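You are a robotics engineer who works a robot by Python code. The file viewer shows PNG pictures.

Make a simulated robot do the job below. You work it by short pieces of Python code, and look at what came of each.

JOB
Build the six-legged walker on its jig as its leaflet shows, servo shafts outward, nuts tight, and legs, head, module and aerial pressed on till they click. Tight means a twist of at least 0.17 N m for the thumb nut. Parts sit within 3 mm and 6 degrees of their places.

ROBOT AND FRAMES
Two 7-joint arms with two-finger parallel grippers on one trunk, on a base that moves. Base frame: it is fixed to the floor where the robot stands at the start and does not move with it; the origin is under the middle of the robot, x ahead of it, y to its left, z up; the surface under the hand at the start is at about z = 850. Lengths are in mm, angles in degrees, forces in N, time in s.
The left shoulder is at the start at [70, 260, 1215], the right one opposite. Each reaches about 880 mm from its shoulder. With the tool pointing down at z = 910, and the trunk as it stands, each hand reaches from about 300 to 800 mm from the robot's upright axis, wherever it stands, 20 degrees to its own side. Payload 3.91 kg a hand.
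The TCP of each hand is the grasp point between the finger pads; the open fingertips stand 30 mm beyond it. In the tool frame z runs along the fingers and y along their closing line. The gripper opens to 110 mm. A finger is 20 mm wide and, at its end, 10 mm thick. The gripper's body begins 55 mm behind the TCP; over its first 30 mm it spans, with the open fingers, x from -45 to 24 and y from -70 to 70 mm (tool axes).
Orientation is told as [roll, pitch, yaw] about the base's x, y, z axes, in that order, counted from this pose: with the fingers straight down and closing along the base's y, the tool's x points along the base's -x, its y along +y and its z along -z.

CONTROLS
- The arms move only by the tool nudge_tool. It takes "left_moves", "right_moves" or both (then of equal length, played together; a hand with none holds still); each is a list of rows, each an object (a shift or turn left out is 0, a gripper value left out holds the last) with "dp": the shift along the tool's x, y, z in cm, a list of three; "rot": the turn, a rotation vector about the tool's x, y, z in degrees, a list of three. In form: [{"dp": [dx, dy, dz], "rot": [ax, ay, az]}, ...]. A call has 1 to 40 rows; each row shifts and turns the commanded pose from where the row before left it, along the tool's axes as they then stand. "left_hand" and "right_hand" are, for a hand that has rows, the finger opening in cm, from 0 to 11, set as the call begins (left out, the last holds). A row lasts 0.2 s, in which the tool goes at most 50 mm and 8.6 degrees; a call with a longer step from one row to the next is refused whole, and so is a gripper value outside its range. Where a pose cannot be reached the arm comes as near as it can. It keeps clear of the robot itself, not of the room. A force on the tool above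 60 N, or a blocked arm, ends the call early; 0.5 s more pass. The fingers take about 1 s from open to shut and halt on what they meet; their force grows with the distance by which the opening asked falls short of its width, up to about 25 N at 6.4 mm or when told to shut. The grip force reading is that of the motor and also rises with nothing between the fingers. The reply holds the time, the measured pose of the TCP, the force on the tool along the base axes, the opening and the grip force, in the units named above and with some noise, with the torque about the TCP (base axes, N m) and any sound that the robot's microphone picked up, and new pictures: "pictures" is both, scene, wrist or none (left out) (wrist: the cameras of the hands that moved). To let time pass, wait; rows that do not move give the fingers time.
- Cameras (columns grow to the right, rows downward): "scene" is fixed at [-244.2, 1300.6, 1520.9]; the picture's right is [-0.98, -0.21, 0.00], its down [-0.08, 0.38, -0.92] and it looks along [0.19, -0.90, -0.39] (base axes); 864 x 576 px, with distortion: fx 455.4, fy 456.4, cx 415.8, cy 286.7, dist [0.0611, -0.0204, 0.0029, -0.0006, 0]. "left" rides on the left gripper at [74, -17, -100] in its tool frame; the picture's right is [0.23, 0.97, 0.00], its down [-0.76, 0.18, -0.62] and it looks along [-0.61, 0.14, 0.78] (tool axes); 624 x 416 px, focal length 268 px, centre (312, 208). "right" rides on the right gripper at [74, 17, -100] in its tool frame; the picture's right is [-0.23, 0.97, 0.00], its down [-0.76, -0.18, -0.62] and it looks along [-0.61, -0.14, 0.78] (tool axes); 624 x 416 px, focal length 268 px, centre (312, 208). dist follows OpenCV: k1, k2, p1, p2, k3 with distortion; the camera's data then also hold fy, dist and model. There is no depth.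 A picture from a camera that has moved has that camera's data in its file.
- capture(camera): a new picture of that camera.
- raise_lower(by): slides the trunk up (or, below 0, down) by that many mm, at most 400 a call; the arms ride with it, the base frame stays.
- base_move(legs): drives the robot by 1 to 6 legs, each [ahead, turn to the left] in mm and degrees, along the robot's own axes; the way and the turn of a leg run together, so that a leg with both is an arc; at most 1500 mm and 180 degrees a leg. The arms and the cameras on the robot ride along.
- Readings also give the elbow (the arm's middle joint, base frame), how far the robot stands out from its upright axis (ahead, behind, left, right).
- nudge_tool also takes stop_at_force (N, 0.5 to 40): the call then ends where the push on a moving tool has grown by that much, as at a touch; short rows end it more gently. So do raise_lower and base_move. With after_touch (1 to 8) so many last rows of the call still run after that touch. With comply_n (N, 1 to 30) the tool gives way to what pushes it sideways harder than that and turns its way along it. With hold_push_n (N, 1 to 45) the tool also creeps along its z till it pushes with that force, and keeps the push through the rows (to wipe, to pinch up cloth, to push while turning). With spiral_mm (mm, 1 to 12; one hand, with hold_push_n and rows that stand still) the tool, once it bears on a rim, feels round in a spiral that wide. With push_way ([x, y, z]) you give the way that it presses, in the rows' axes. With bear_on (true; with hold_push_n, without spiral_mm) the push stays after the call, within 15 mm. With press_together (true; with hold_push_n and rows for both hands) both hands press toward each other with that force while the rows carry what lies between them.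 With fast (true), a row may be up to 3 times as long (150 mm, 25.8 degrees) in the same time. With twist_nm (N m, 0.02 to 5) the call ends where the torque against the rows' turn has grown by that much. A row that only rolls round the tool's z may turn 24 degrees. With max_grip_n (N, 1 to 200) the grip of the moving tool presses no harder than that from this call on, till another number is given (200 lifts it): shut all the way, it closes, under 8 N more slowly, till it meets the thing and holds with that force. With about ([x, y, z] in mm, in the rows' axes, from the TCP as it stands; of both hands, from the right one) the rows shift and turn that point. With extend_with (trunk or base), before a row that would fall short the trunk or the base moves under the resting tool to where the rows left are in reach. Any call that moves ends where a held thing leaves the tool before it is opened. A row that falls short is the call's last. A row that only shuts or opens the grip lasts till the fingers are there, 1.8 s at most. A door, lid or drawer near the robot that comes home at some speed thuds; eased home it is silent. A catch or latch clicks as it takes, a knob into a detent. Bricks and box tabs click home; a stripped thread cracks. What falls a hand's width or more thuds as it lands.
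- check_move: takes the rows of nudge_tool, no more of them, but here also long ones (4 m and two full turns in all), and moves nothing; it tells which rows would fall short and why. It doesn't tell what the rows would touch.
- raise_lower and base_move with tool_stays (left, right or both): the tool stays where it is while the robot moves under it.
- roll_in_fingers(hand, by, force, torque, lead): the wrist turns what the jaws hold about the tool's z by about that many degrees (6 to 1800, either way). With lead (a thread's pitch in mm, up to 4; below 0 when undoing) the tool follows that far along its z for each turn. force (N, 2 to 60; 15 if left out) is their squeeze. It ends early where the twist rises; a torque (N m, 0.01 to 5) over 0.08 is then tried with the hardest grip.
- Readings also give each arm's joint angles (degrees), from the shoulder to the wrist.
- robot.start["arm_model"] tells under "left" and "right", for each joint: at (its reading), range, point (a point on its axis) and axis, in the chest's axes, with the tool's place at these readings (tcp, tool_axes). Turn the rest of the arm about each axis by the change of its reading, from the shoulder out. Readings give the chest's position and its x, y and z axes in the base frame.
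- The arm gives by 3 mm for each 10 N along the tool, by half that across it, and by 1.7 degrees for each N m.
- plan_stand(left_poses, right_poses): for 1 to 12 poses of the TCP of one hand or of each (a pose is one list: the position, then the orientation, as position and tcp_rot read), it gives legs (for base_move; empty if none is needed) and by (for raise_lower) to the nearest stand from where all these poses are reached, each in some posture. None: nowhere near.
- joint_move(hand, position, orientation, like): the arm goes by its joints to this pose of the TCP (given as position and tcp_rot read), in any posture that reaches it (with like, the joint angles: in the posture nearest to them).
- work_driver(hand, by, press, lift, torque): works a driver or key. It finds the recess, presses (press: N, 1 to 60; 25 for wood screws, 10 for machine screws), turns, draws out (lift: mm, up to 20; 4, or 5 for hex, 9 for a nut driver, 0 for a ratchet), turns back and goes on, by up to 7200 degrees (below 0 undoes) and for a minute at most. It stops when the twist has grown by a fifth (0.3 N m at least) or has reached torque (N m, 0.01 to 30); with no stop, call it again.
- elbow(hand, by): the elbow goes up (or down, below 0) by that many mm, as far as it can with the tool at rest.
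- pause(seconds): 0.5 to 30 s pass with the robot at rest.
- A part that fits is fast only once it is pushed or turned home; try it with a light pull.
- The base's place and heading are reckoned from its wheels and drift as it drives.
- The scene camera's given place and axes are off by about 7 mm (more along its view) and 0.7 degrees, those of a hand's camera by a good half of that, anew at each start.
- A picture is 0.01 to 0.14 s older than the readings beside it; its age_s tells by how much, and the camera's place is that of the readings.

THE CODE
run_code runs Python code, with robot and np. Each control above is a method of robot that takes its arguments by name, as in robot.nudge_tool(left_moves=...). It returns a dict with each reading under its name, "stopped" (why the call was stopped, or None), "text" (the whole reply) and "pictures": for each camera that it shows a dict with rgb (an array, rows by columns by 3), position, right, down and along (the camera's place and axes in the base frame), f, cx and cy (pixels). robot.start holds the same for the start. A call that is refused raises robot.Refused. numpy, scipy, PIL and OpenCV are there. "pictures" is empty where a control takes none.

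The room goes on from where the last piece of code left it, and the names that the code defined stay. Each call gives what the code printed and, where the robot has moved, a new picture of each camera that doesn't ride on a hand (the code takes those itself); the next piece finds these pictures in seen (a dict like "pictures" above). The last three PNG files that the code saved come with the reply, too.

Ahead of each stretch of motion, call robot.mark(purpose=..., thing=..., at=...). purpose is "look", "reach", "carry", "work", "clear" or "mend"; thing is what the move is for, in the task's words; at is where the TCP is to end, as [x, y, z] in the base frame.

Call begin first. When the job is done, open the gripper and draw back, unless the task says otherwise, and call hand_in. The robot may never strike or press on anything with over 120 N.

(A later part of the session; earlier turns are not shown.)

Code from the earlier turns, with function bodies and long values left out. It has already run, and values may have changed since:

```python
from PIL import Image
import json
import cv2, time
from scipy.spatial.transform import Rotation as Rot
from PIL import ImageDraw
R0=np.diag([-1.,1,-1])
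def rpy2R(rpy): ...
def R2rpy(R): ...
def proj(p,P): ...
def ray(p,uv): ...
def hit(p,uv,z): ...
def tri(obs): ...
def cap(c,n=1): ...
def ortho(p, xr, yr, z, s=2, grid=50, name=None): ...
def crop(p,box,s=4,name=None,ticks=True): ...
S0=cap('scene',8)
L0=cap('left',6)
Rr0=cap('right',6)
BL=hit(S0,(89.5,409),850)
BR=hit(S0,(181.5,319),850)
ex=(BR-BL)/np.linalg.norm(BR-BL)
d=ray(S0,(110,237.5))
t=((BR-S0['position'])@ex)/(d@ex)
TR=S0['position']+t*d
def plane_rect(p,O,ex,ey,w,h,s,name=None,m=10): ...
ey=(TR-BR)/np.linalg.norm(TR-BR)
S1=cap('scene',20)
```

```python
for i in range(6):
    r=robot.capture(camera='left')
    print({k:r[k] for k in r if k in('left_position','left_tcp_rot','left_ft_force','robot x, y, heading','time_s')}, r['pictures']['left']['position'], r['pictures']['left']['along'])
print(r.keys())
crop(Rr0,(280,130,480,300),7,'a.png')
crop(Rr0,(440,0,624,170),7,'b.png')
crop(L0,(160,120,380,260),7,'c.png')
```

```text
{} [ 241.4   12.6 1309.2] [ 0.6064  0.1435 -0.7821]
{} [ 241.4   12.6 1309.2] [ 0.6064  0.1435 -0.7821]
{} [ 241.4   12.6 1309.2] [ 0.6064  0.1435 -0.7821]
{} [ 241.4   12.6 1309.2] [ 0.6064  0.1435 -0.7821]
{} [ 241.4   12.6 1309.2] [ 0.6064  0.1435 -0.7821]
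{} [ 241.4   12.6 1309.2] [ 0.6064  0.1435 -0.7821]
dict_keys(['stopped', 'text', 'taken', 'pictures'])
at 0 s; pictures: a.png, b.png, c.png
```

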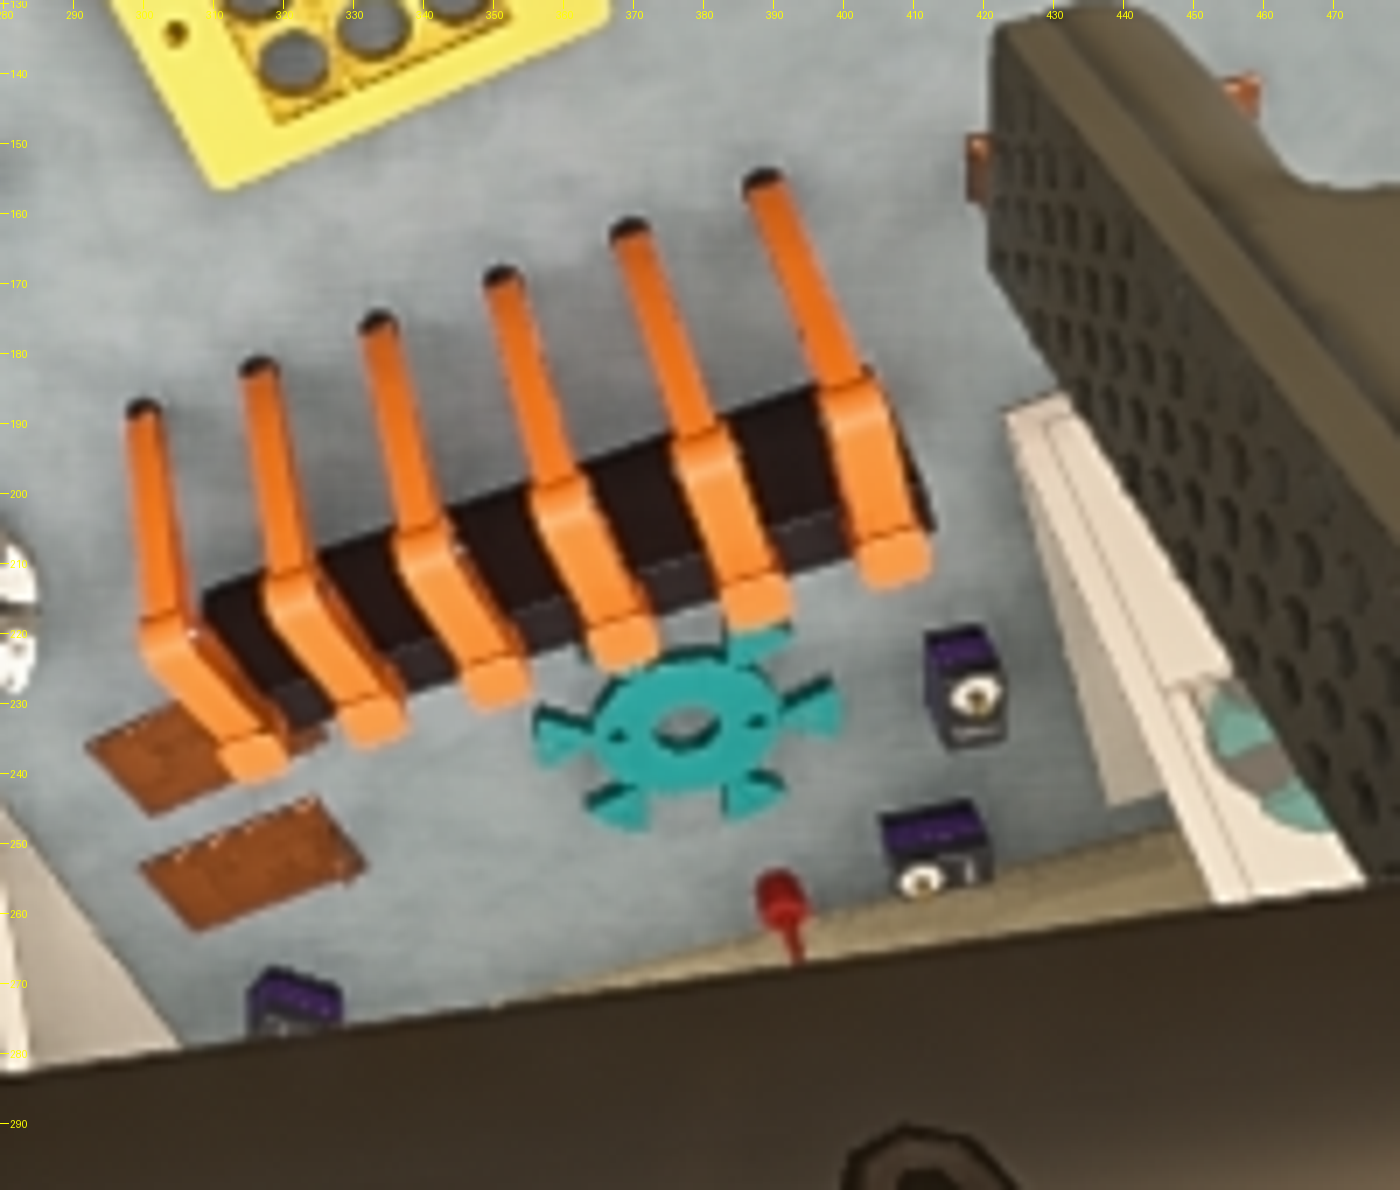

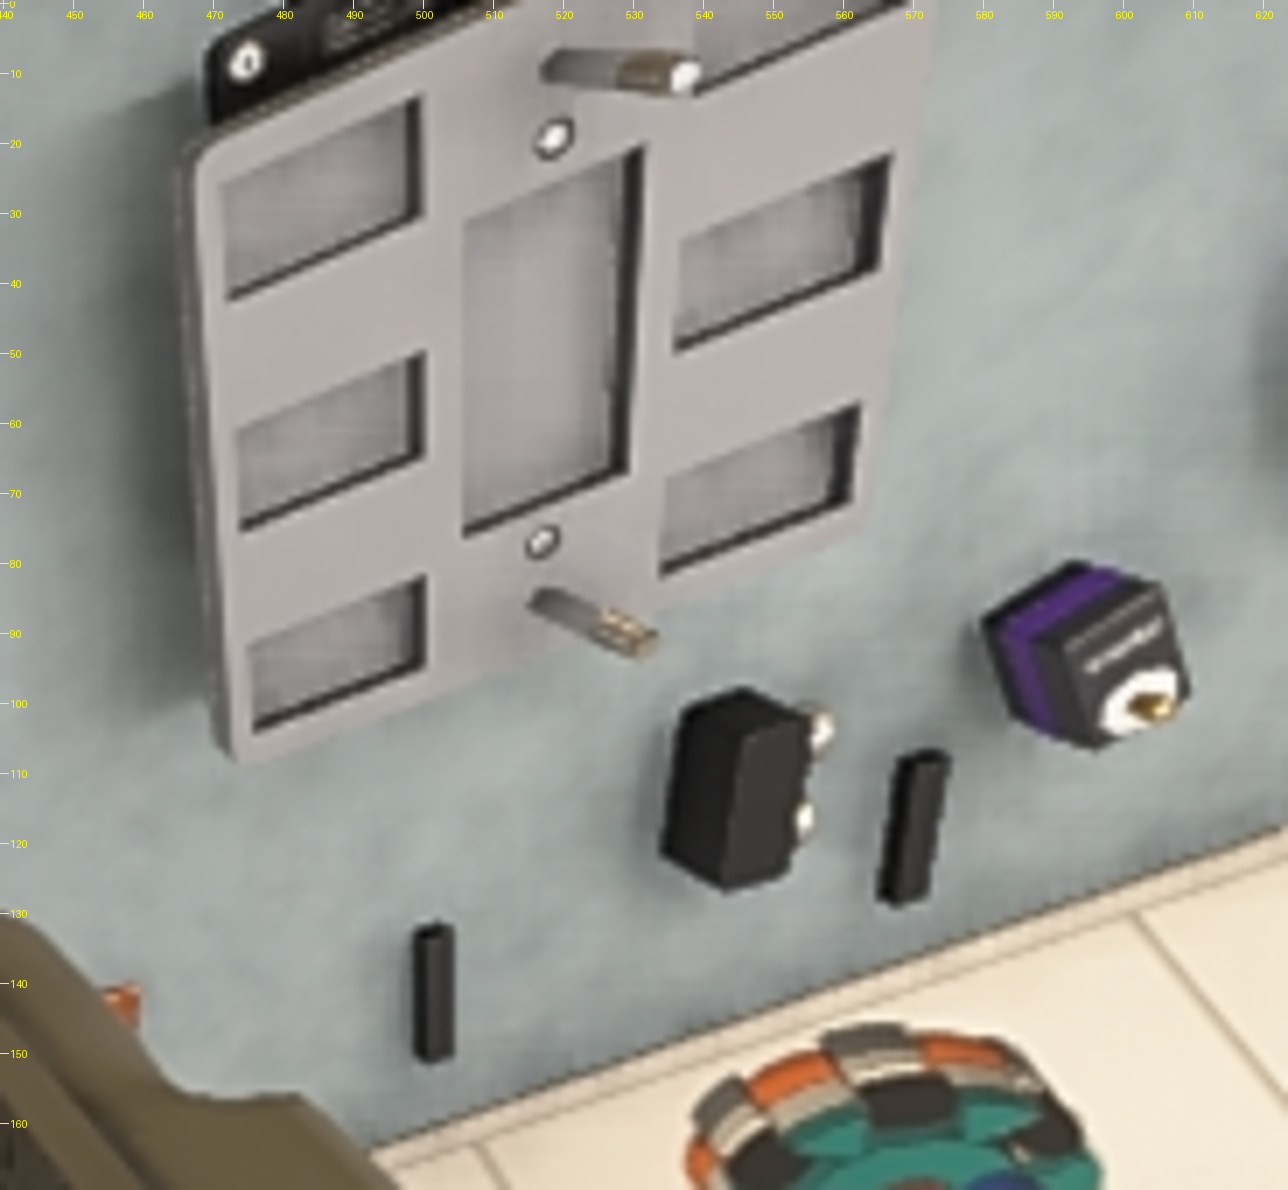

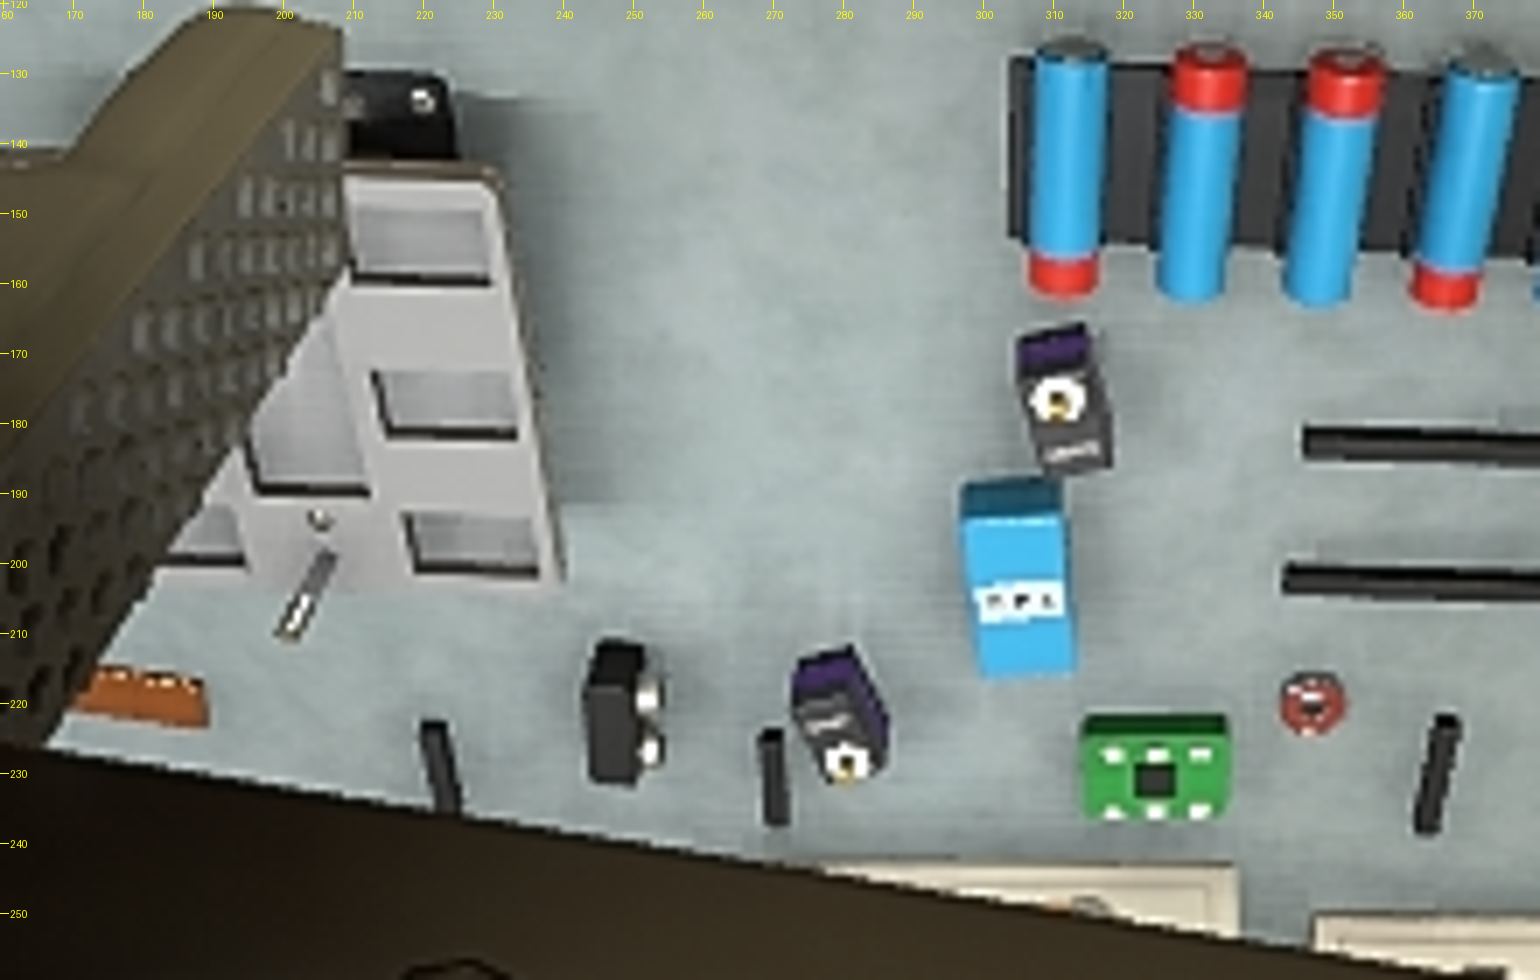

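```python
np.set_printoptions(precision=1,suppress=True,linewidth=160)
for n,a,b in [('stud top',(200.5,210),(531.5,91.5)),('stud base',(206,199),(516,85.3)),('screw',(205,193.5),(517,77)),('shaft2',(280.3,229.5),(606,100.5)),('bar near end',(269.5,225.5),(571.5,108)),('bar far',(270.3,237),(569,128.5)),('pocket corner',(236.3,201.8),(560.5,71))]:
    print(n,tri([(L0,a),(Rr0,b)]))
for n,uv,z in [('servo3',(419,229),885),('servo4',(411,255.5),885),('servo5',(321.5,273),865),('aerial',(390.5,257.5),855),('wall1',(350,272.5),850),('wall2',(445,248),850),('omni BR',(423,188),850),('omni back',(437.5,244.5),850),('batt leaf BL',(279,244.5),850)]:
    print(n,hit(Rr0,uv,z))
print(hit(S0,(303.5,233),860), hit(S0,(226.5,241),860))
print(robot.start['text'])
```

```text
stud top (array([ 585.5, -111.3,  936. ]), [array([0.4, 2. ]), array([-1.4, -2.2])])
stud base (array([ 586.1, -112. ,  901.6]), [array([0.4, 1.7]), array([-1.1, -1.9])])
screw (array([ 573.6, -113.6,  901.8]), [array([0.4, 1.9]), array([-1.2, -2.1])])
shaft2 (array([646.7,  39. , 888.7]), [array([0.3, 2.3]), array([-2. , -2.6])])
bar near end (array([663.4,  14.3, 861.8]), [array([0.2, 1.4]), array([-1.2, -1.6])])
bar far (array([701. ,  21.4, 861.9]), [array([0.3, 2. ]), array([-1.6, -2.2])])
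pocket corner (array([578.8, -55.3, 903.2]), [array([0.4, 1.9]), array([-1.3, -2.1])])
servo3 [ 875.8 -242.1  885. ]
servo4 [ 963.2 -260.1  885. ]
servo5 [1005.2 -494.5  865. ]
aerial [ 995.7 -304.9  855. ]
wall1 [1040.3 -419.   850. ]
wall2 [ 996.5 -164.4  850. ]
omni BR [ 789.3 -224.3  850. ]
omni back [ 978.5 -184.1  850. ]
batt leaf BL [ 885.9 -580.5  850. ]
[ 799.6 -803.4  860. ] [1099.4 -594.9  860. ]
time_s: 0.0
left_position: [314.7, 31.1, 1210.1]
left_tcp_rot: [0.1, 0.0, 0.1]
left_ft_force: [-0.6, 0.0, 0.5]
left_moment: [0.01, 0.0, 0.0]
left_opening: 110.1
left_grasp_force: 0.1
left_joint angles: [140.2, 8.8, -90.0, 122.8, -64.0, 44.5, -145.2]
left_elbow: [313.3, 288.6, 1507.8]
right_position: [489.6, -401.9, 1231.2]
right_tcp_rot: [0.0, 0.1, 0.0]
right_ft_force: [0.0, 0.7, -1.0]
right_moment: [-0.02, 0.01, 0.04]
right_opening: 110.0
right_grasp_force: 0.1
right_joint angles: [-26.8, 146.7, 32.0, 94.5, -74.5, 47.2, 131.1]
right_elbow: [239.0, -455.5, 1494.8]
trunk travel left (down, up): [-725.0, 215.0]
robot x, y, heading: [0.3, 2.5, -0.2]
stands out: [544.0, 284.0, 353.0, 537.0]
chest position: [0.3, -0.3, 1213.9]
chest axes: [[1.0, 0.0, -0.0001], [0.0, 1.0, 0.0001], [0.0001, -0.0001, 1.0]]
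at 0 s; pictures: none, as the robot has not moved
```

```python
AM=robot.start['arm_model']
def fk(h,q):
    m=AM[h]; R=np.eye(3);t=np.zeros(3); pts=[]
    for i in range(7):
        a=np.array(m['axis'][i]);a=a/np.linalg.norm(a);p=np.array(m['point'][i])
        pts.append(R@p+t)
        Ri=Rot.from_rotvec(a*np.radians(q[i]-m['at'][i])).as_matrix()
        t=R@(p-Ri@p)+t; R=R@Ri
    return R@np.array(m['tcp'])+t, R@np.array(m['tool_axes']).T, pts
for h in ['left','right']:
    print(fk(h,robot.start[h+'_joint angles'])[:2])
    P=np.array(AM[h]['point']); print([np.linalg.norm(P[i+1]-P[i]).round() for i in range(6)])
crop(S1,(0,380,300,576),5,'a.png')
crop(S1,(220,40,520,330),4,'b.png')
crop(S1,(150,150,330,290),7,'c.png')
```

```text
(array([314.9,  31.9,  -5. ]), array([[-1.,  0.,  0.],
       [ 0.,  1., -0.],
       [-0., -0., -1.]]))
[np.float64(72.0), np.float64(114.0), np.float64(267.0), np.float64(234.0), np.float64(78.0), np.float64(55.0)]
(array([ 489.9, -400.3,   16.9]), array([[-1.,  0.,  0.],
       [ 0.,  1., -0.],
       [-0., -0., -1.]]))
[np.float64(72.0), np.float64(114.0), np.float64(267.0), np.float64(234.0), np.float64(78.0), np.float64(55.0)]
at 0 s; pictures: a.png, b.png, c.png
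```

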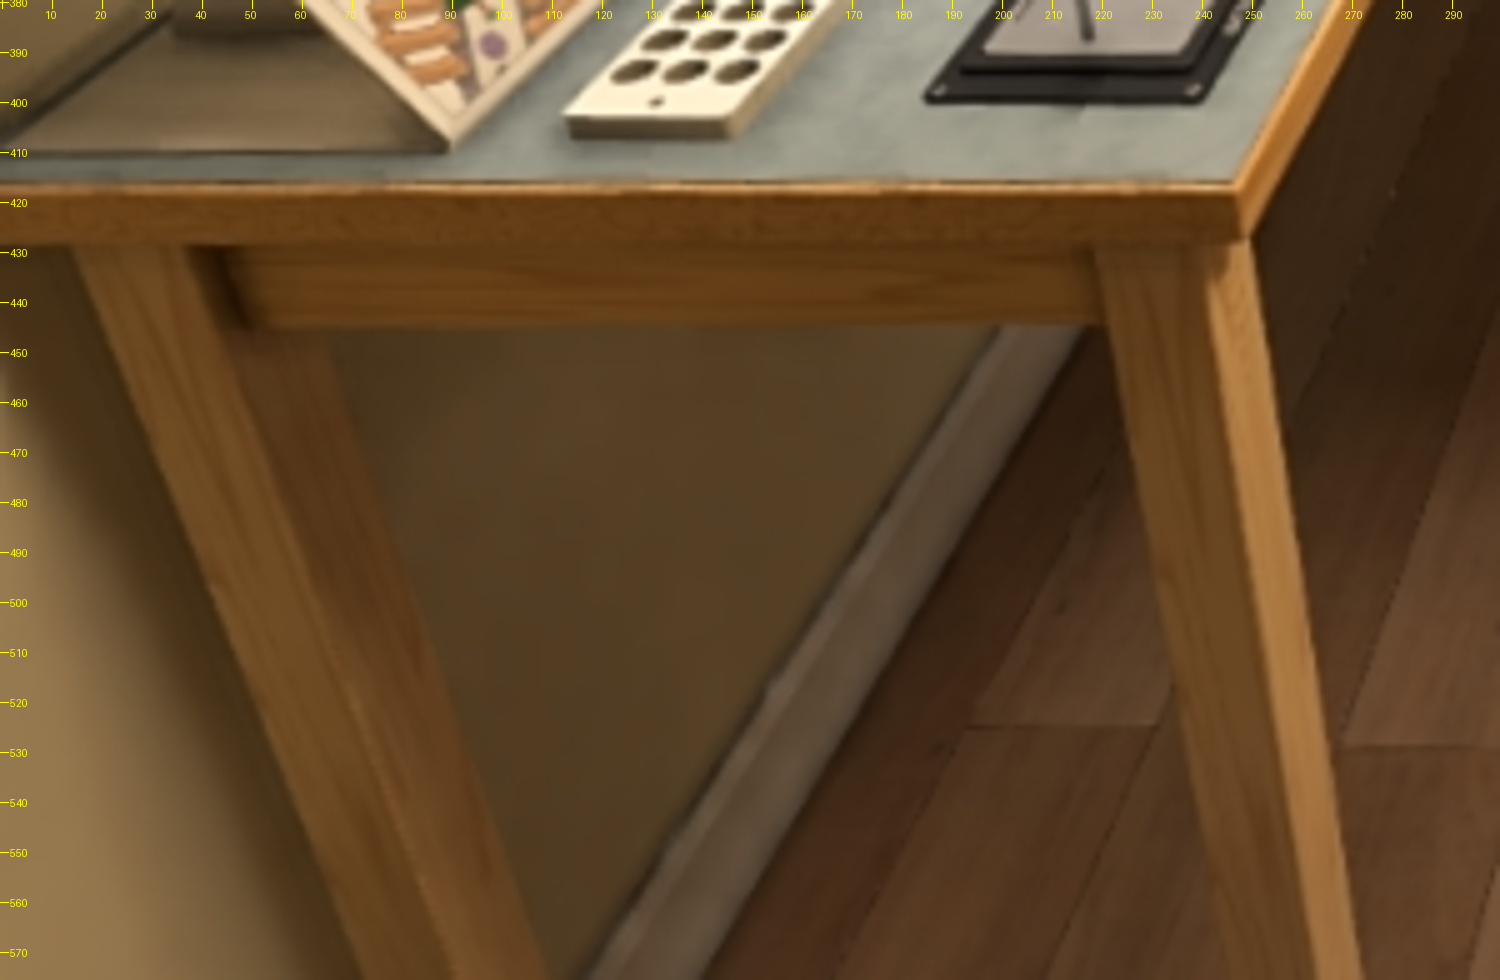

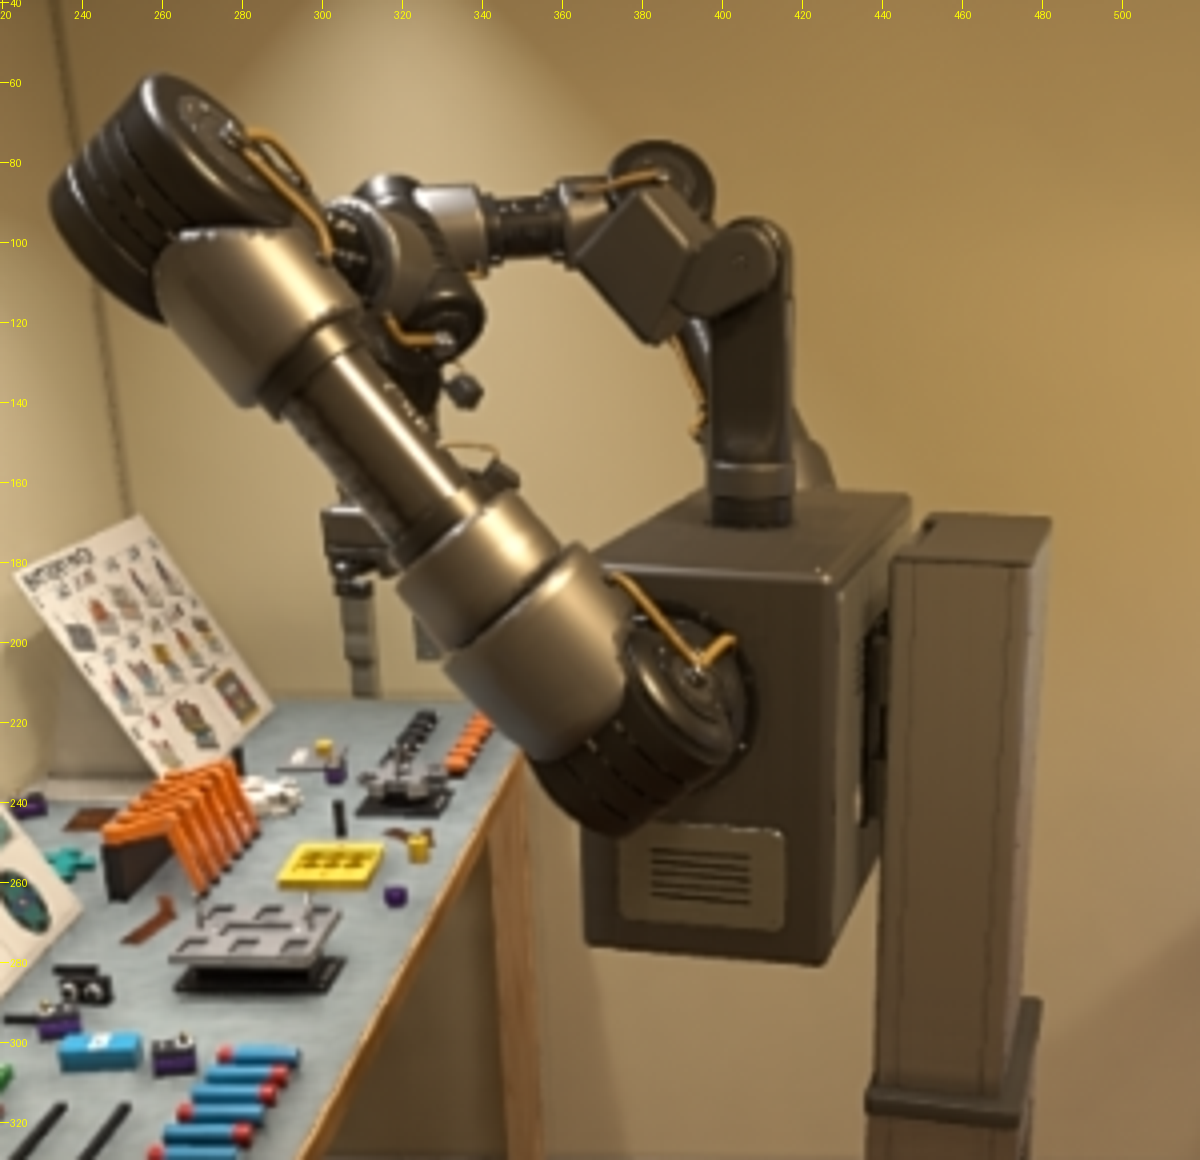

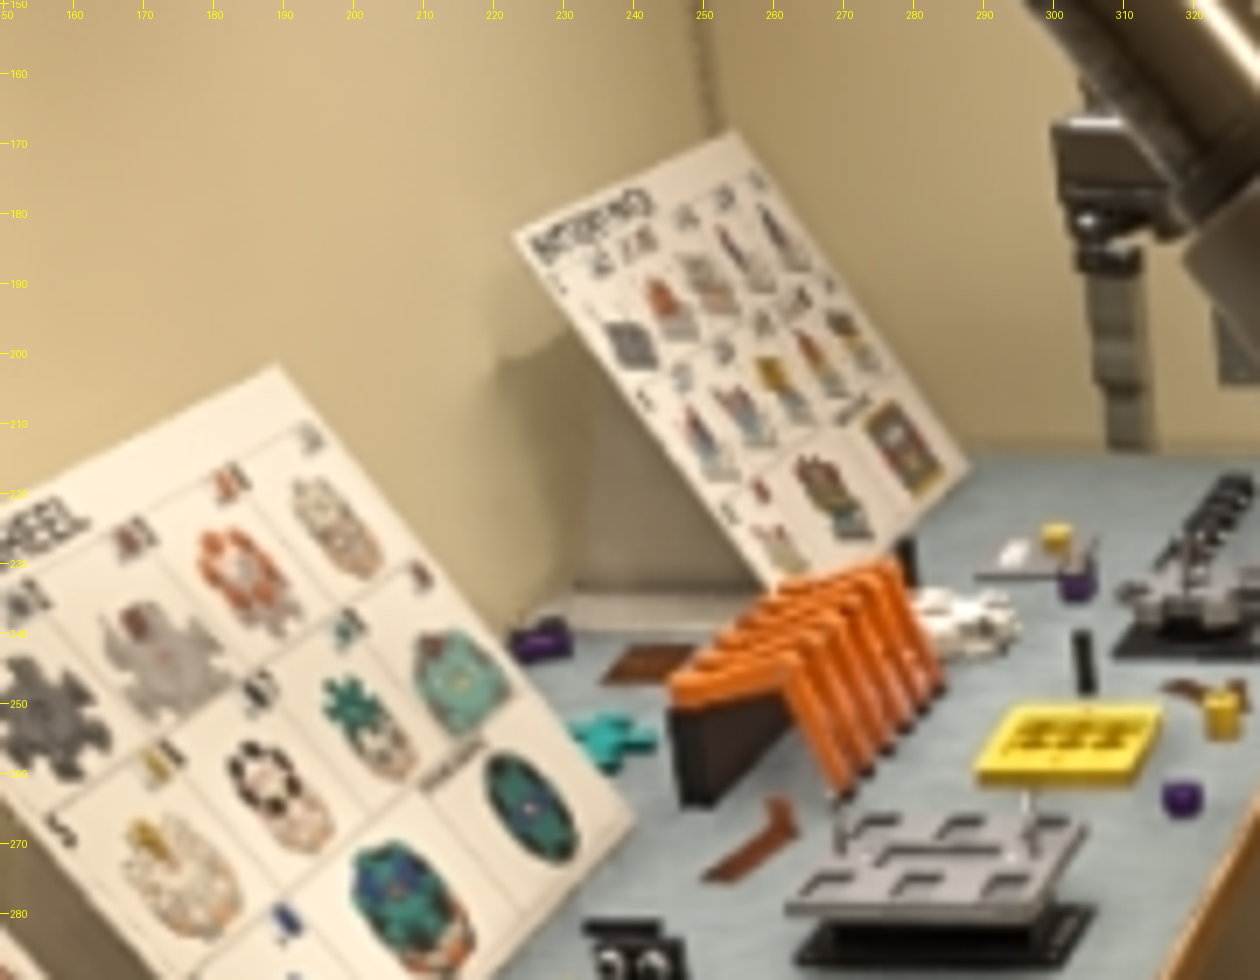

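```python
TH=10.8
def B(P,th=None):
    t=np.radians(TH if th is None else th);P=np.asarray(P,float)
    return np.array([P[0]*np.cos(t)+P[1]*np.sin(t),-P[0]*np.sin(t)+P[1]*np.cos(t),*P[2:]])
def W(u,v,z,th=None):
    t=np.radians(TH if th is None else th)
    return np.array([u*np.cos(t)-v*np.sin(t),u*np.sin(t)+v*np.cos(t),z])
for n,uv,z in [('skirt floor',(217,445),0),('skirt floor',(141,574),0),('corner',(247,417),850),('front edge',(300,315),850),('front edge far',(349,227),850),('leaflet foot',(0,409),850),('leaflet foot',(35,383),850),('servo5',(226.5,243),850),('servo6',(303.5,235.5),850),('nutB',(318,266),850),('servo1',(263,308),850),('nutA',(169.5,350),850)]:
    print(n,B(hit(S0,uv,z)))
def hity(p,uv,y):
    d=ray(p,uv); return p['position']+d*(y-p['position'][1])/d[1]
for uv in [(366,275),(426,281),(428,183),(444,180),(440,313)]: print(uv,hity(S0,uv,180),hity(S0,uv,60))
for n,p,uv,z in [('edge',L0,(300,99),850),('edge',L0,(20,88),850),('corner',L0,(621,115),850),('edge',Rr0,(385,0),850),('edge',Rr0,(10,195),850),('nutB',Rr0,(367,45),860),('wall1',Rr0,(350,272.5),850),('wall2',Rr0,(445,248),850)]:
    print(n,B(hit(p,uv,z)))
```

```text
skirt floor [ 971.6 -365.1    0. ]
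skirt floor [963.7 242.8  -0. ]
corner [401.8 491.2 850. ]
front edge [416.2 -18.6 850. ]
front edge far [  426.2 -1096.6   850. ]
leaflet foot [967.7 462.2 850. ]
leaflet foot [968.9 362.2 850. ]
servo5 [ 970.  -790.1  850. ]
servo6 [ 633.  -927.8  850. ]
nutB [ 459.9 -481.4  850. ]
servo1 [554.5 -69.5 850. ]
nutA [723.8 205.2 850. ]
(366, 275) [ 137.9  180.  1059.7] [ 178.8   60.  1010.3]
(426, 281) [ -31.4  180.  1056.2] [  -8.6   60.  1006.5]
(428, 183) [ -34.1  180.  1317.9] [ -11.6   60.  1296.2]
(444, 180) [ -73.9  180.  1326.6] [ -55.7   60.  1305.8]
(440, 313) [-71.6 180.  964.4] [-53.1  60.  904.8]
edge [375.8 -46.5 850. ]
edge [ 378.  -497.6  850. ]
corner [378.8 503.9 850. ]
edge [ 384.2 -362.4  850. ]
edge [  382.2 -1204.3   850. ]
nutB [ 425.  -402.8  860. ]
wall1 [ 943.4 -606.5  850. ]
wall2 [ 948.  -348.2  850. ]
at 0 s; pictures: none, as the robot has not moved
```

```python
from scipy.optimize import least_squares
_A={h:[np.array(a)/np.linalg.norm(a) for a in AM[h]['axis']] for h in AM}
_P={h:np.array(AM[h]['point']) for h in AM}
_RG={h:np.array(AM[h]['range']) for h in AM}
def rodr(a,t):
    K=np.array([[0,-a[2],a[1]],[a[2],0,-a[0]],[-a[1],a[0],0]]);return np.eye(3)+np.sin(t)*K+(1-np.cos(t))*K@K
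def fkj(h,q):
    m=AM[h];R=np.eye(3);t=np.zeros(3);ps=[];ax=[]
    for i in range(7):
        ps.append(R@_P[h][i]+t);ax.append(R@_A[h][i])
        Ri=rodr(_A[h][i],np.radians(q[i]-m['at'][i]));t=R@(_P[h][i]-Ri@_P[h][i])+t;R=R@Ri
    p=R@np.array(m['tcp'])+t;Rt=R@np.array(m['tool_axes']).T
    ps=np.array(ps);ax=np.array(ax)
    J=np.vstack([np.cross(ax,p-ps).T,ax.T*200])
    return p,Rt,J,ps
def ik(h,p,R,q0,it=60,center=0.03):
    q=np.array(q0,float);lo,hi=_RG[h].T;mid=(lo+hi)/2;hw=(hi-lo)/2
    for k in range(it):
        pc,Rc,J,ps=fkj(h,q)
        e=np.r_[p-pc,200*Rot.from_matrix(R@Rc.T).as_rotvec()]
        act=np.ones(7)
        for _ in range(2):
            Ja=J*act
            Jp=Ja.T@np.linalg.inv(Ja@Ja.T+25*np.eye(6))
            dq=Jp@e
            if k<it-8: dq+=(np.eye(7)-Jp@Ja)@(-center*10*((q-mid)/hw)**5*act)
            dq=np.degrees(dq);m=np.abs(dq).max()
            if m>20:dq*=20/m
            bad=((q<=lo+1e-6)&(dq<0))|((q>=hi-1e-6)&(dq>0))
            if not bad.any():break
            act[bad]=0
        q=np.clip(q+dq,lo,hi)
    pc,Rc,J,ps=fkj(h,q)
    e=np.r_[p-pc,200*Rot.from_matrix(R@Rc.T).as_rotvec()]
    return q,np.linalg.norm(e),np.min(np.minimum(q-lo,hi-q)),ps
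def Rb(psi,tilt=0,roll=0):
    # bench-relative: psi yaw; tilt>0 points the fingers toward the camera's look direction (tool -x); roll about the tool's x
    return Rot.from_euler('z',psi,degrees=True).as_matrix()@R0@Rot.from_euler('y',-tilt,degrees=True).as_matrix()@Rot.from_euler('x',roll,degrees=True).as_matrix()
print(Rb(0,30)[:,2])
rng=np.random.default_rng(0)
def best(h,p,R,n=6):
    out=[]
    for i in range(n):
        q0=robot.start[h+'_joint angles'] if i==0 else rng.uniform(*_RG[h].T)
        q,e,m,ps=ik(h,p,R,q0,40)
        if e<2: out.append((m,q,ps[3]))
    return sorted(out,key=lambda x:-x[0])
t0=time.time()
for h,p in [('left',(320,150,-280)),('right',(320,150,-280)),('left',(320,30,-280)),('right',(320,30,-280))]:
    for psi in (-90,0,90,180):
        o=best(h,np.array(p,float),Rb(psi),10)
        print(h,p,psi,[(round(m),q.round(),el.round()) for m,q,el in o[:1]],len(o))
print(time.time()-t0)
```

```text
[ 0.5  0.  -0.9]
left (320, 150, -280) -90 [] 0
left (320, 150, -280) 0 [(0, array([ 106.,   14., -116.,  144.,  -64.,   -8., -146.]), array([433., 326.,  91.]))] 1
left (320, 150, -280) 90 [(0, array([ 107.,   14., -117.,  144.,  -64.,   -8.,  -56.]), array([432., 325.,  93.]))] 2
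left (320, 150, -280) 180 [(0, array([ 107.,   14., -117.,  144.,  -64.,   -8.,   34.]), array([432., 325.,  93.]))] 1
right (320, 150, -280) -90 [] 0
right (320, 150, -280) 0 [] 0
right (320, 150, -280) 90 [] 0
right (320, 150, -280) 180 [] 0
left (320, 30, -280) -90 [(14, array([ 106.,   -4., -110.,  130.,  -64.,   -1.,  131.]), array([434., 206.,  91.]))] 3
left (320, 30, -280) 0 [(14, array([ 106.,   -4., -111.,  130.,  -63.,   -1., -139.]), array([434., 205.,  93.]))] 2
left (320, 30, -280) 90 [(14, array([ 106.,   -4., -110.,  130.,  -64.,   -1.,  -49.]), array([434., 206.,  91.]))] 2
left (320, 30, -280) 180 [] 0
right (320, 30, -280) -90 [(11, array([ 105.,  -12., -108.,  120.,  -64.,    3.,  -50.]), array([ 424., -155.,   88.]))] 1
right (320, 30, -280) 0 [] 0
right (320, 30, -280) 90 [(12, array([ 105.,  -11., -108.,  120.,  -65.,    3.,  130.]), array([ 425., -156.,   84.]))] 2
right (320, 30, -280) 180 [] 0
4.989889621734619
at 0 s; pictures: none, as the robot has not moved
```

```python
def ikfree(h,p,R,q0,it=40):
    # j7 unlimited
    old=_RG[h][6].copy();_RG[h][6]=[-1000,1000]
    try: return ik(h,p,R,q0,it)
    finally: _RG[h][6]=old
seedsL=[[106,-4,-110,130,-64,-1,0],[140,9,-90,122,-64,44,0],[-27,146,32,94,-74,47,0],[100,30,-100,90,-60,20,0],[60,60,-60,90,-60,20,0],[20,80,-20,90,-70,0,0]]
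for z in (-150,-280,-400):
    print('z',z)
    print('   y:',list(range(700,-301,-100)))
    for x in (800,700,600,500,400,300,250):
        row=[]
        for y in range(700,-301,-100):
            b=-1
            for s in seedsL[:4]:
                q,e,m,ps=ikfree('left',np.array([x,y,z],float),Rb(0),s,30)
                if e<3:b=max(b,m)
            row.append('%4d'%b)
        print(x,' '.join(row))
```

```text
z -150
   y: [700, 600, 500, 400, 300, 200, 100, 0, -100, -200, -300]
800   -1   -1   -1   -1   -1   -1   -1   -1   -1   -1   -1
700   -1   -1   -1   -1    0    0   -1   -1   -1   -1   -1
600   -1    0    3    7   10   13   15   11   -1   -1   -1
500   11   13   11    7   10   14   17   19    5   -1   -1
400   21   20   19   15   10   11   18   21    8   -1   -1
300   22   21   10   -1   -1   -1    0   13    6   -1   -1
250   21   19    3   -1   -1   -1   -1    7    3   -1   -1
z -280
   y: [700, 600, 500, 400, 300, 200, 100, 0, -100, -200, -300]
800   -1   -1   -1   -1   -1   -1   -1   -1   -1   -1   -1
700   -1   -1   -1   -1   10    9   -1   -1   -1   -1   -1
600   -1   11   10   12   14   15   16   13   -1   -1   -1
500    7    9   10   10   13   16   18   18    4   -1   -1
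400   23   28   23   15   12   13   18   19    5   -1   -1
300   31    4   12    0   -1   -1    1   13    1   -1   -1
250   34   23    3   -1   -1   -1   -1    7   -1   -1   -1
z -400
   y: [700, 600, 500, 400, 300, 200, 100, 0, -100, -200, -300]
800   -1   -1   -1   -1   -1   -1   -1   -1   -1   -1   -1
700   -1   -1   -1   -1    0   -1   -1   -1   -1   -1   -1
600   -1    3   18   18   18   18   17    9   -1   -1   -1
500   22   18   18   17   17   17   18   17    3   -1   -1
400   21   20   18   16   15   16   17   17    5   -1   -1
300   24   26   20   11    5    6   13   13    1   -1   -1
250   29   29   17    4   -1    0    6    7    0   -1   -1
at 0 s; pictures: none, as the robot has not moved
```

```python
def torob(stand,u,v,z,R):
    su,sv,hd,cz=stand;Rz=Rot.from_euler('z',-hd,degrees=True).as_matrix()
    return Rz@np.array([u-su,v-sv,z-cz]),Rz@R
keys=[('left','batt',590,-28,890,0,0),('left','s1',520,-18,890,0,0),('left','s2',636,-82,890,0,0),('left','pl',610,273,895,90,0),('left','nutA',693,253,885,0,0),('left','mod',670,18,885,0,0),('left','head',660,-143,885,0,0),
('left','jig',502,-216,940,0,0),('left','jigNL',454,-172,940,90,0),('left','jigNR',454,-260,940,90,0),('left','headpl',422,-216,965,90,0),('left','jig hi',502,-216,1050,0,0),('left','nutB',424,-399,885,0,0),
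('right','s3',826,-399,890,0,0),('right','s4',900,-426,890,0,25),('right','s5',898,-669,890,-45,20),('right','aer',924,-481,890,0,25),('right','s6',610,-860,890,0,0),('right','leg1',740,-410,950,0,0),('right','leg6',740,-630,950,0,0),('right','leg1hi',740,-410,1030,0,0),('right','nutB',424,-399,885,0,0),
('right','jigNL',454,-172,940,-90,0),('right','jigFL',550,-172,940,-90,0),('right','legNL',454,-140,965,-90,0),('right','legNLhi',454,-140,1040,-90,0),('right','jigNR',454,-260,940,-90,0)]
stands=[(150,-275,10,1214),(150,-275,10,1280),(150,-250,10,1250),(160,-240,5,1250),(130,-290,15,1250)]
for k in keys:
    h,n,u,v,z,psi,tl=k;row=[]
    for s in stands:
        p,R=torob(s,u,v,z,Rb(psi,tl));b=(-1,None)
        for sd in [seedsL[0],seedsL[3]]:
            q,e,m,ps=ikfree(h,p,R,sd,40)
            if e<3 and m>b[0]:b=(m,q)
        row.append(b)
    print(h,n,[int(b[0]) for b in row],None if row[0][1] is None else row[0][1].round())
```

```text
left batt [16, 17, 17, 16, 17] [  97.   22. -115.  109.  -67.   -0. -195.]
left s1 [16, 16, 16, 15, 16] [  98.   26. -116.  125.  -68.   -7. -184.]
left s2 [17, 17, 17, 17, 16] [  97.   12. -114.   96.  -67.    4. -197.]
left pl [11, 15, 13, 12, 13] [  96.   50. -113.   81.  -72.    7. -159.]
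left nutA [12, 15, 14, 14, 10] [  92.   35. -114.   56.  -72.   14. -257.]
left mod [15, 16, 16, 16, 15] [  95.   22. -114.   88.  -68.    6. -214.]
left head [17, 16, 16, 17, 15] [  96.    2. -114.   85.  -67.    7. -197.]
left jig [17, 16, 13, 15, 15] [ 106.   -5. -110.  119.  -64.    4.  203.]
left jigNL [10, 15, 15, 11, 19] [ 107.   -1. -111.  133.  -63.   -2.  -59.]
left jigNR [9, 8, 4, 6, 7] [ 107.  -14. -107.  122.  -64.    3.  -56.]
left headpl [9, 11, 8, 9, 12] [ 111.  -10. -106.  135.  -62.    2.  -48.]
left jig hi [21, 18, 16, 18, 17] [ 122.   -2. -103.  121.  -61.   20.  204.]
left nutB [-1, -1, -1, -1, -1] None
right s3 [13, 15, 14, 14, 14] [  93.   17. -115.   60.  -70.   15. -215.]
right s4 [22, 27, 25, 26, 24] [  86.   26.  -99.   66.  -62.  -18. -223.]
right s5 [14, 20, 18, 19, 17] [  87.   37. -103.   47.  -69.  -10. -204.]
right aer [24, 30, 28, 28, 27] [  85.   30.  -97.   60.  -60.  -15. -232.]
right s6 [5, 18, 13, 12, 14] [  85.   86.  -97.   89.  -78.   -0. -257.]
right leg1 [14, 15, 14, 15, 14] [ 105.   27. -117.   94.  -69.   12. -194.]
right leg6 [8, 12, 10, 11, 9] [ 107.   54. -118.   93.  -75.    9. -222.]
right leg1hi [13, 14, 13, 14, 13] [ 116.   26. -120.   95.  -70.   21. -193.]
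right nutB [-1, 0, -1, -1, -1] None
right jigNL [8, 8, 11, 7, 12] [ 106.  -14. -107.  118.  -64.    5.  -40.]
right jigFL [15, 15, 18, 14, 18] [ 105.   -7. -111.  104.  -65.    9.  -59.]
right legNL [5, 4, 7, 4, 9] [ 110.  -17. -105.  112.  -63.   10.  -41.]
right legNLhi [8, 6, 10, 6, 11] [ 122.  -14. -101.  113.  -60.   21.  -40.]
right jigNR [9, 14, 8, 9, 12] [ 107.   -4. -110.  134.  -63.   -2.  -35.]
at 0 s; pictures: none, as the robot has not moved
```

```python
tgt=W(135,-285,0);az=np.degrees(np.arctan2(tgt[1],tgt[0]));dist=np.hypot(*tgt[:2])
print(tgt,az,dist)
robot.mark(purpose="reach",thing="walker jig and its parts",at=list(map(float,W(436,-184,1210))))
ST=robot.base_move(legs=[[0,float(az)],[float(dist),0],[0,float(TH+13-az)]])
print(ST['text'])
L1=cap('left',6);R1=cap('right',6)
Image.fromarray(L1['rgb']).resize((1248,832),Image.LANCZOS).save('a.png')
Image.fromarray(R1['rgb']).resize((1248,832),Image.LANCZOS).save('b.png')
```

```text
[ 186.  -254.7    0. ] -53.853824058053306 315.35694062442957
time_s: 8.1
left_position: [454.4, -106.4, 1210.1]
left_tcp_rot: [0.0, 0.0, 22.9]
left_ft_force: [0.9, 0.2, 0.1]
left_moment: [0.03, 0.02, 0.0]
left_opening: 110.1
left_grasp_force: 0.0
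left_joint angles: [140.1, 8.8, -90.0, 122.8, -64.0, 44.5, -145.2]
left_elbow: [351.4, 127.7, 1508.2]
right_position: [783.9, -436.8, 1230.9]
right_tcp_rot: [0.0, 0.0, 22.9]
right_ft_force: [-0.5, -0.5, 0.8]
right_moment: [0.01, 0.01, 0.0]
right_opening: 110.0
right_grasp_force: 0.1
right_joint angles: [-26.7, 146.6, 31.9, 94.7, -74.5, 47.2, 131.1]
right_elbow: [572.7, -583.3, 1493.0]
trunk travel left (down, up): [-725.0, 215.0]
robot x, y, heading: [175.1, -259.0, 23.0]
stands out: [543.0, 284.0, 352.0, 538.0]
chest position: [176.5, -259.7, 1214.6]
chest axes: [[0.9207, 0.3903, 0.0001], [-0.3903, 0.9207, 0.0006], [0.0002, -0.0006, 1.0]]
at 8 s; pictures: scene, a.png, b.png
```

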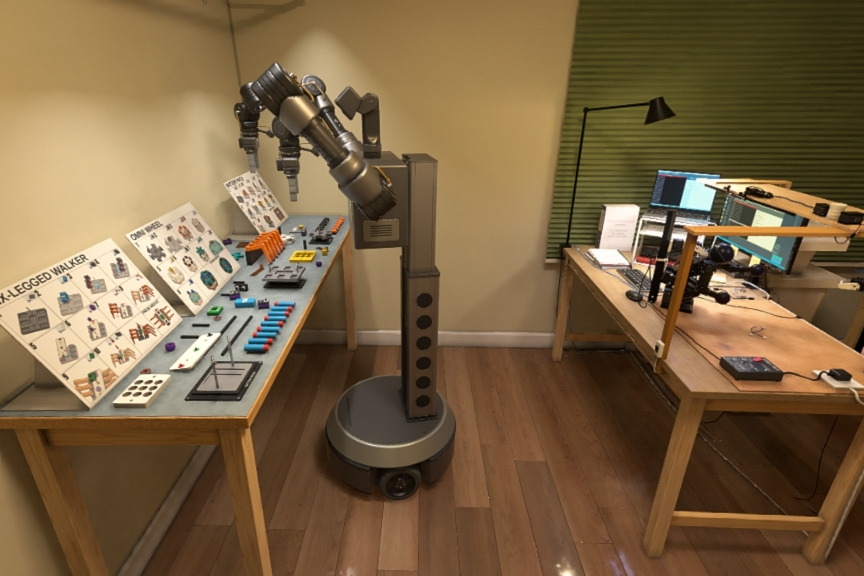

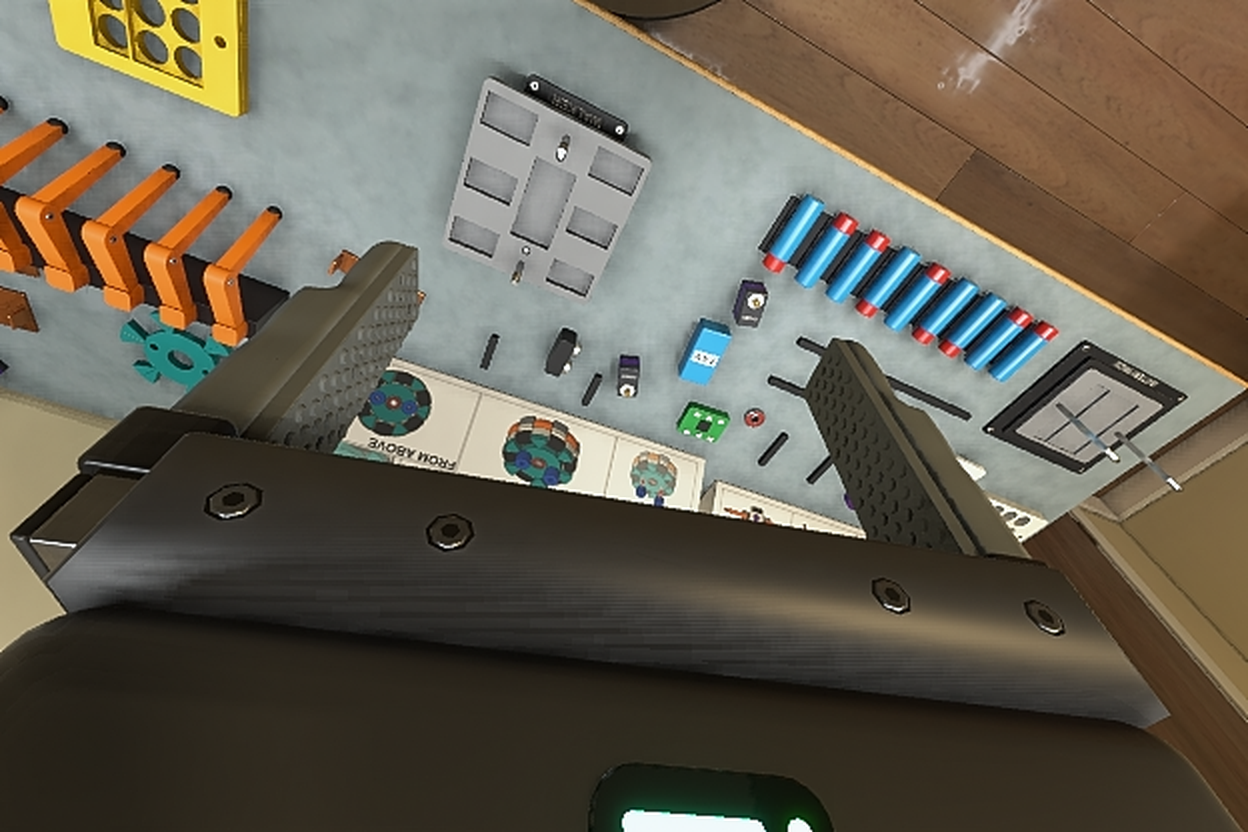

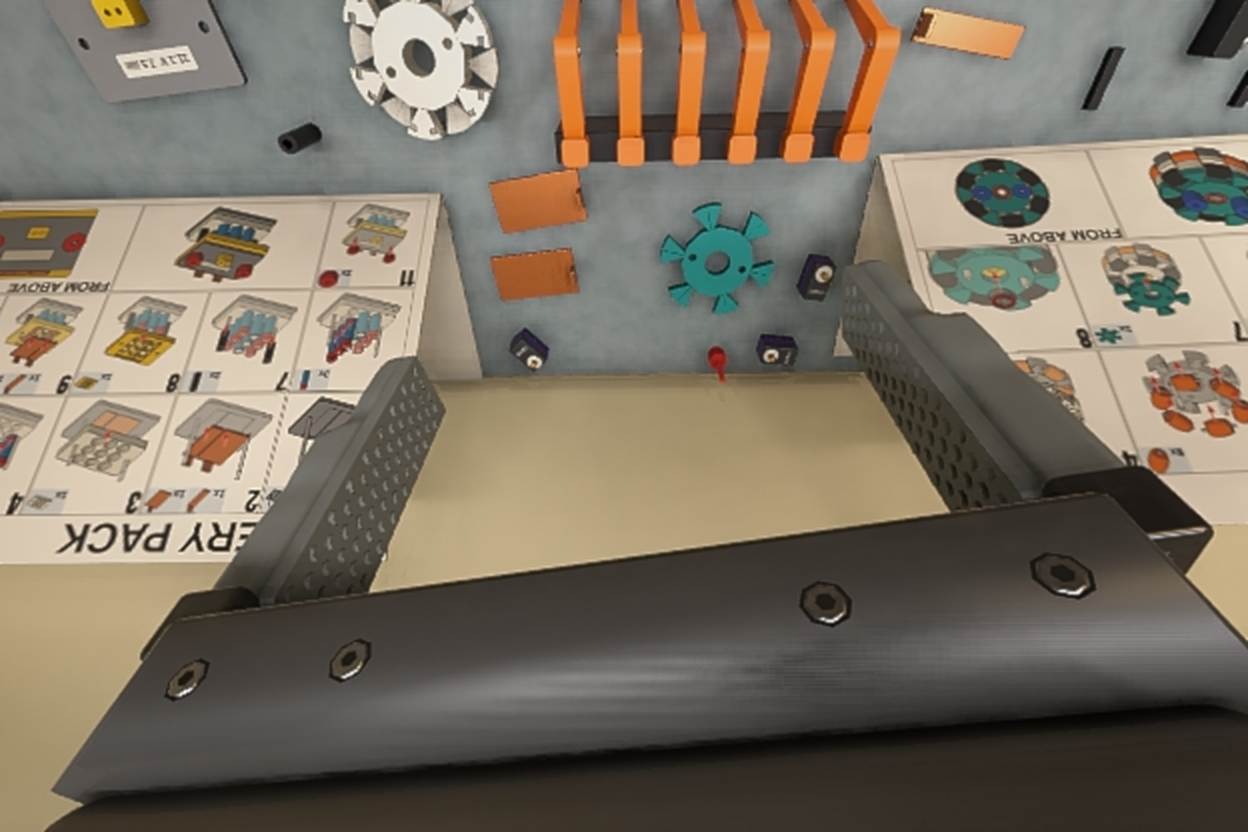

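```python
RZB=Rot.from_euler('z',-TH,degrees=True).as_matrix()   # base -> bench
def toB(p):
    q=dict(p)
    for k in ['position','right','down','along']: q[k]=RZB@np.asarray(p[k],float)
    return q
L1b,R1b,L0b,R0b,S1b=map(toB,(L1,R1,L0,Rr0,S1))
ortho(L1b,(380,780),(-330,120),870,3.2,name='a.png')
ortho(R1b,(600,1000),(-900,-280),870,2.4,name='b.png')
ortho(L1b,(410,600),(-320,-120),902,6.5,grid=20,name='c.png')
```

```text
at 8 s; pictures: a.png, b.png, c.png
```

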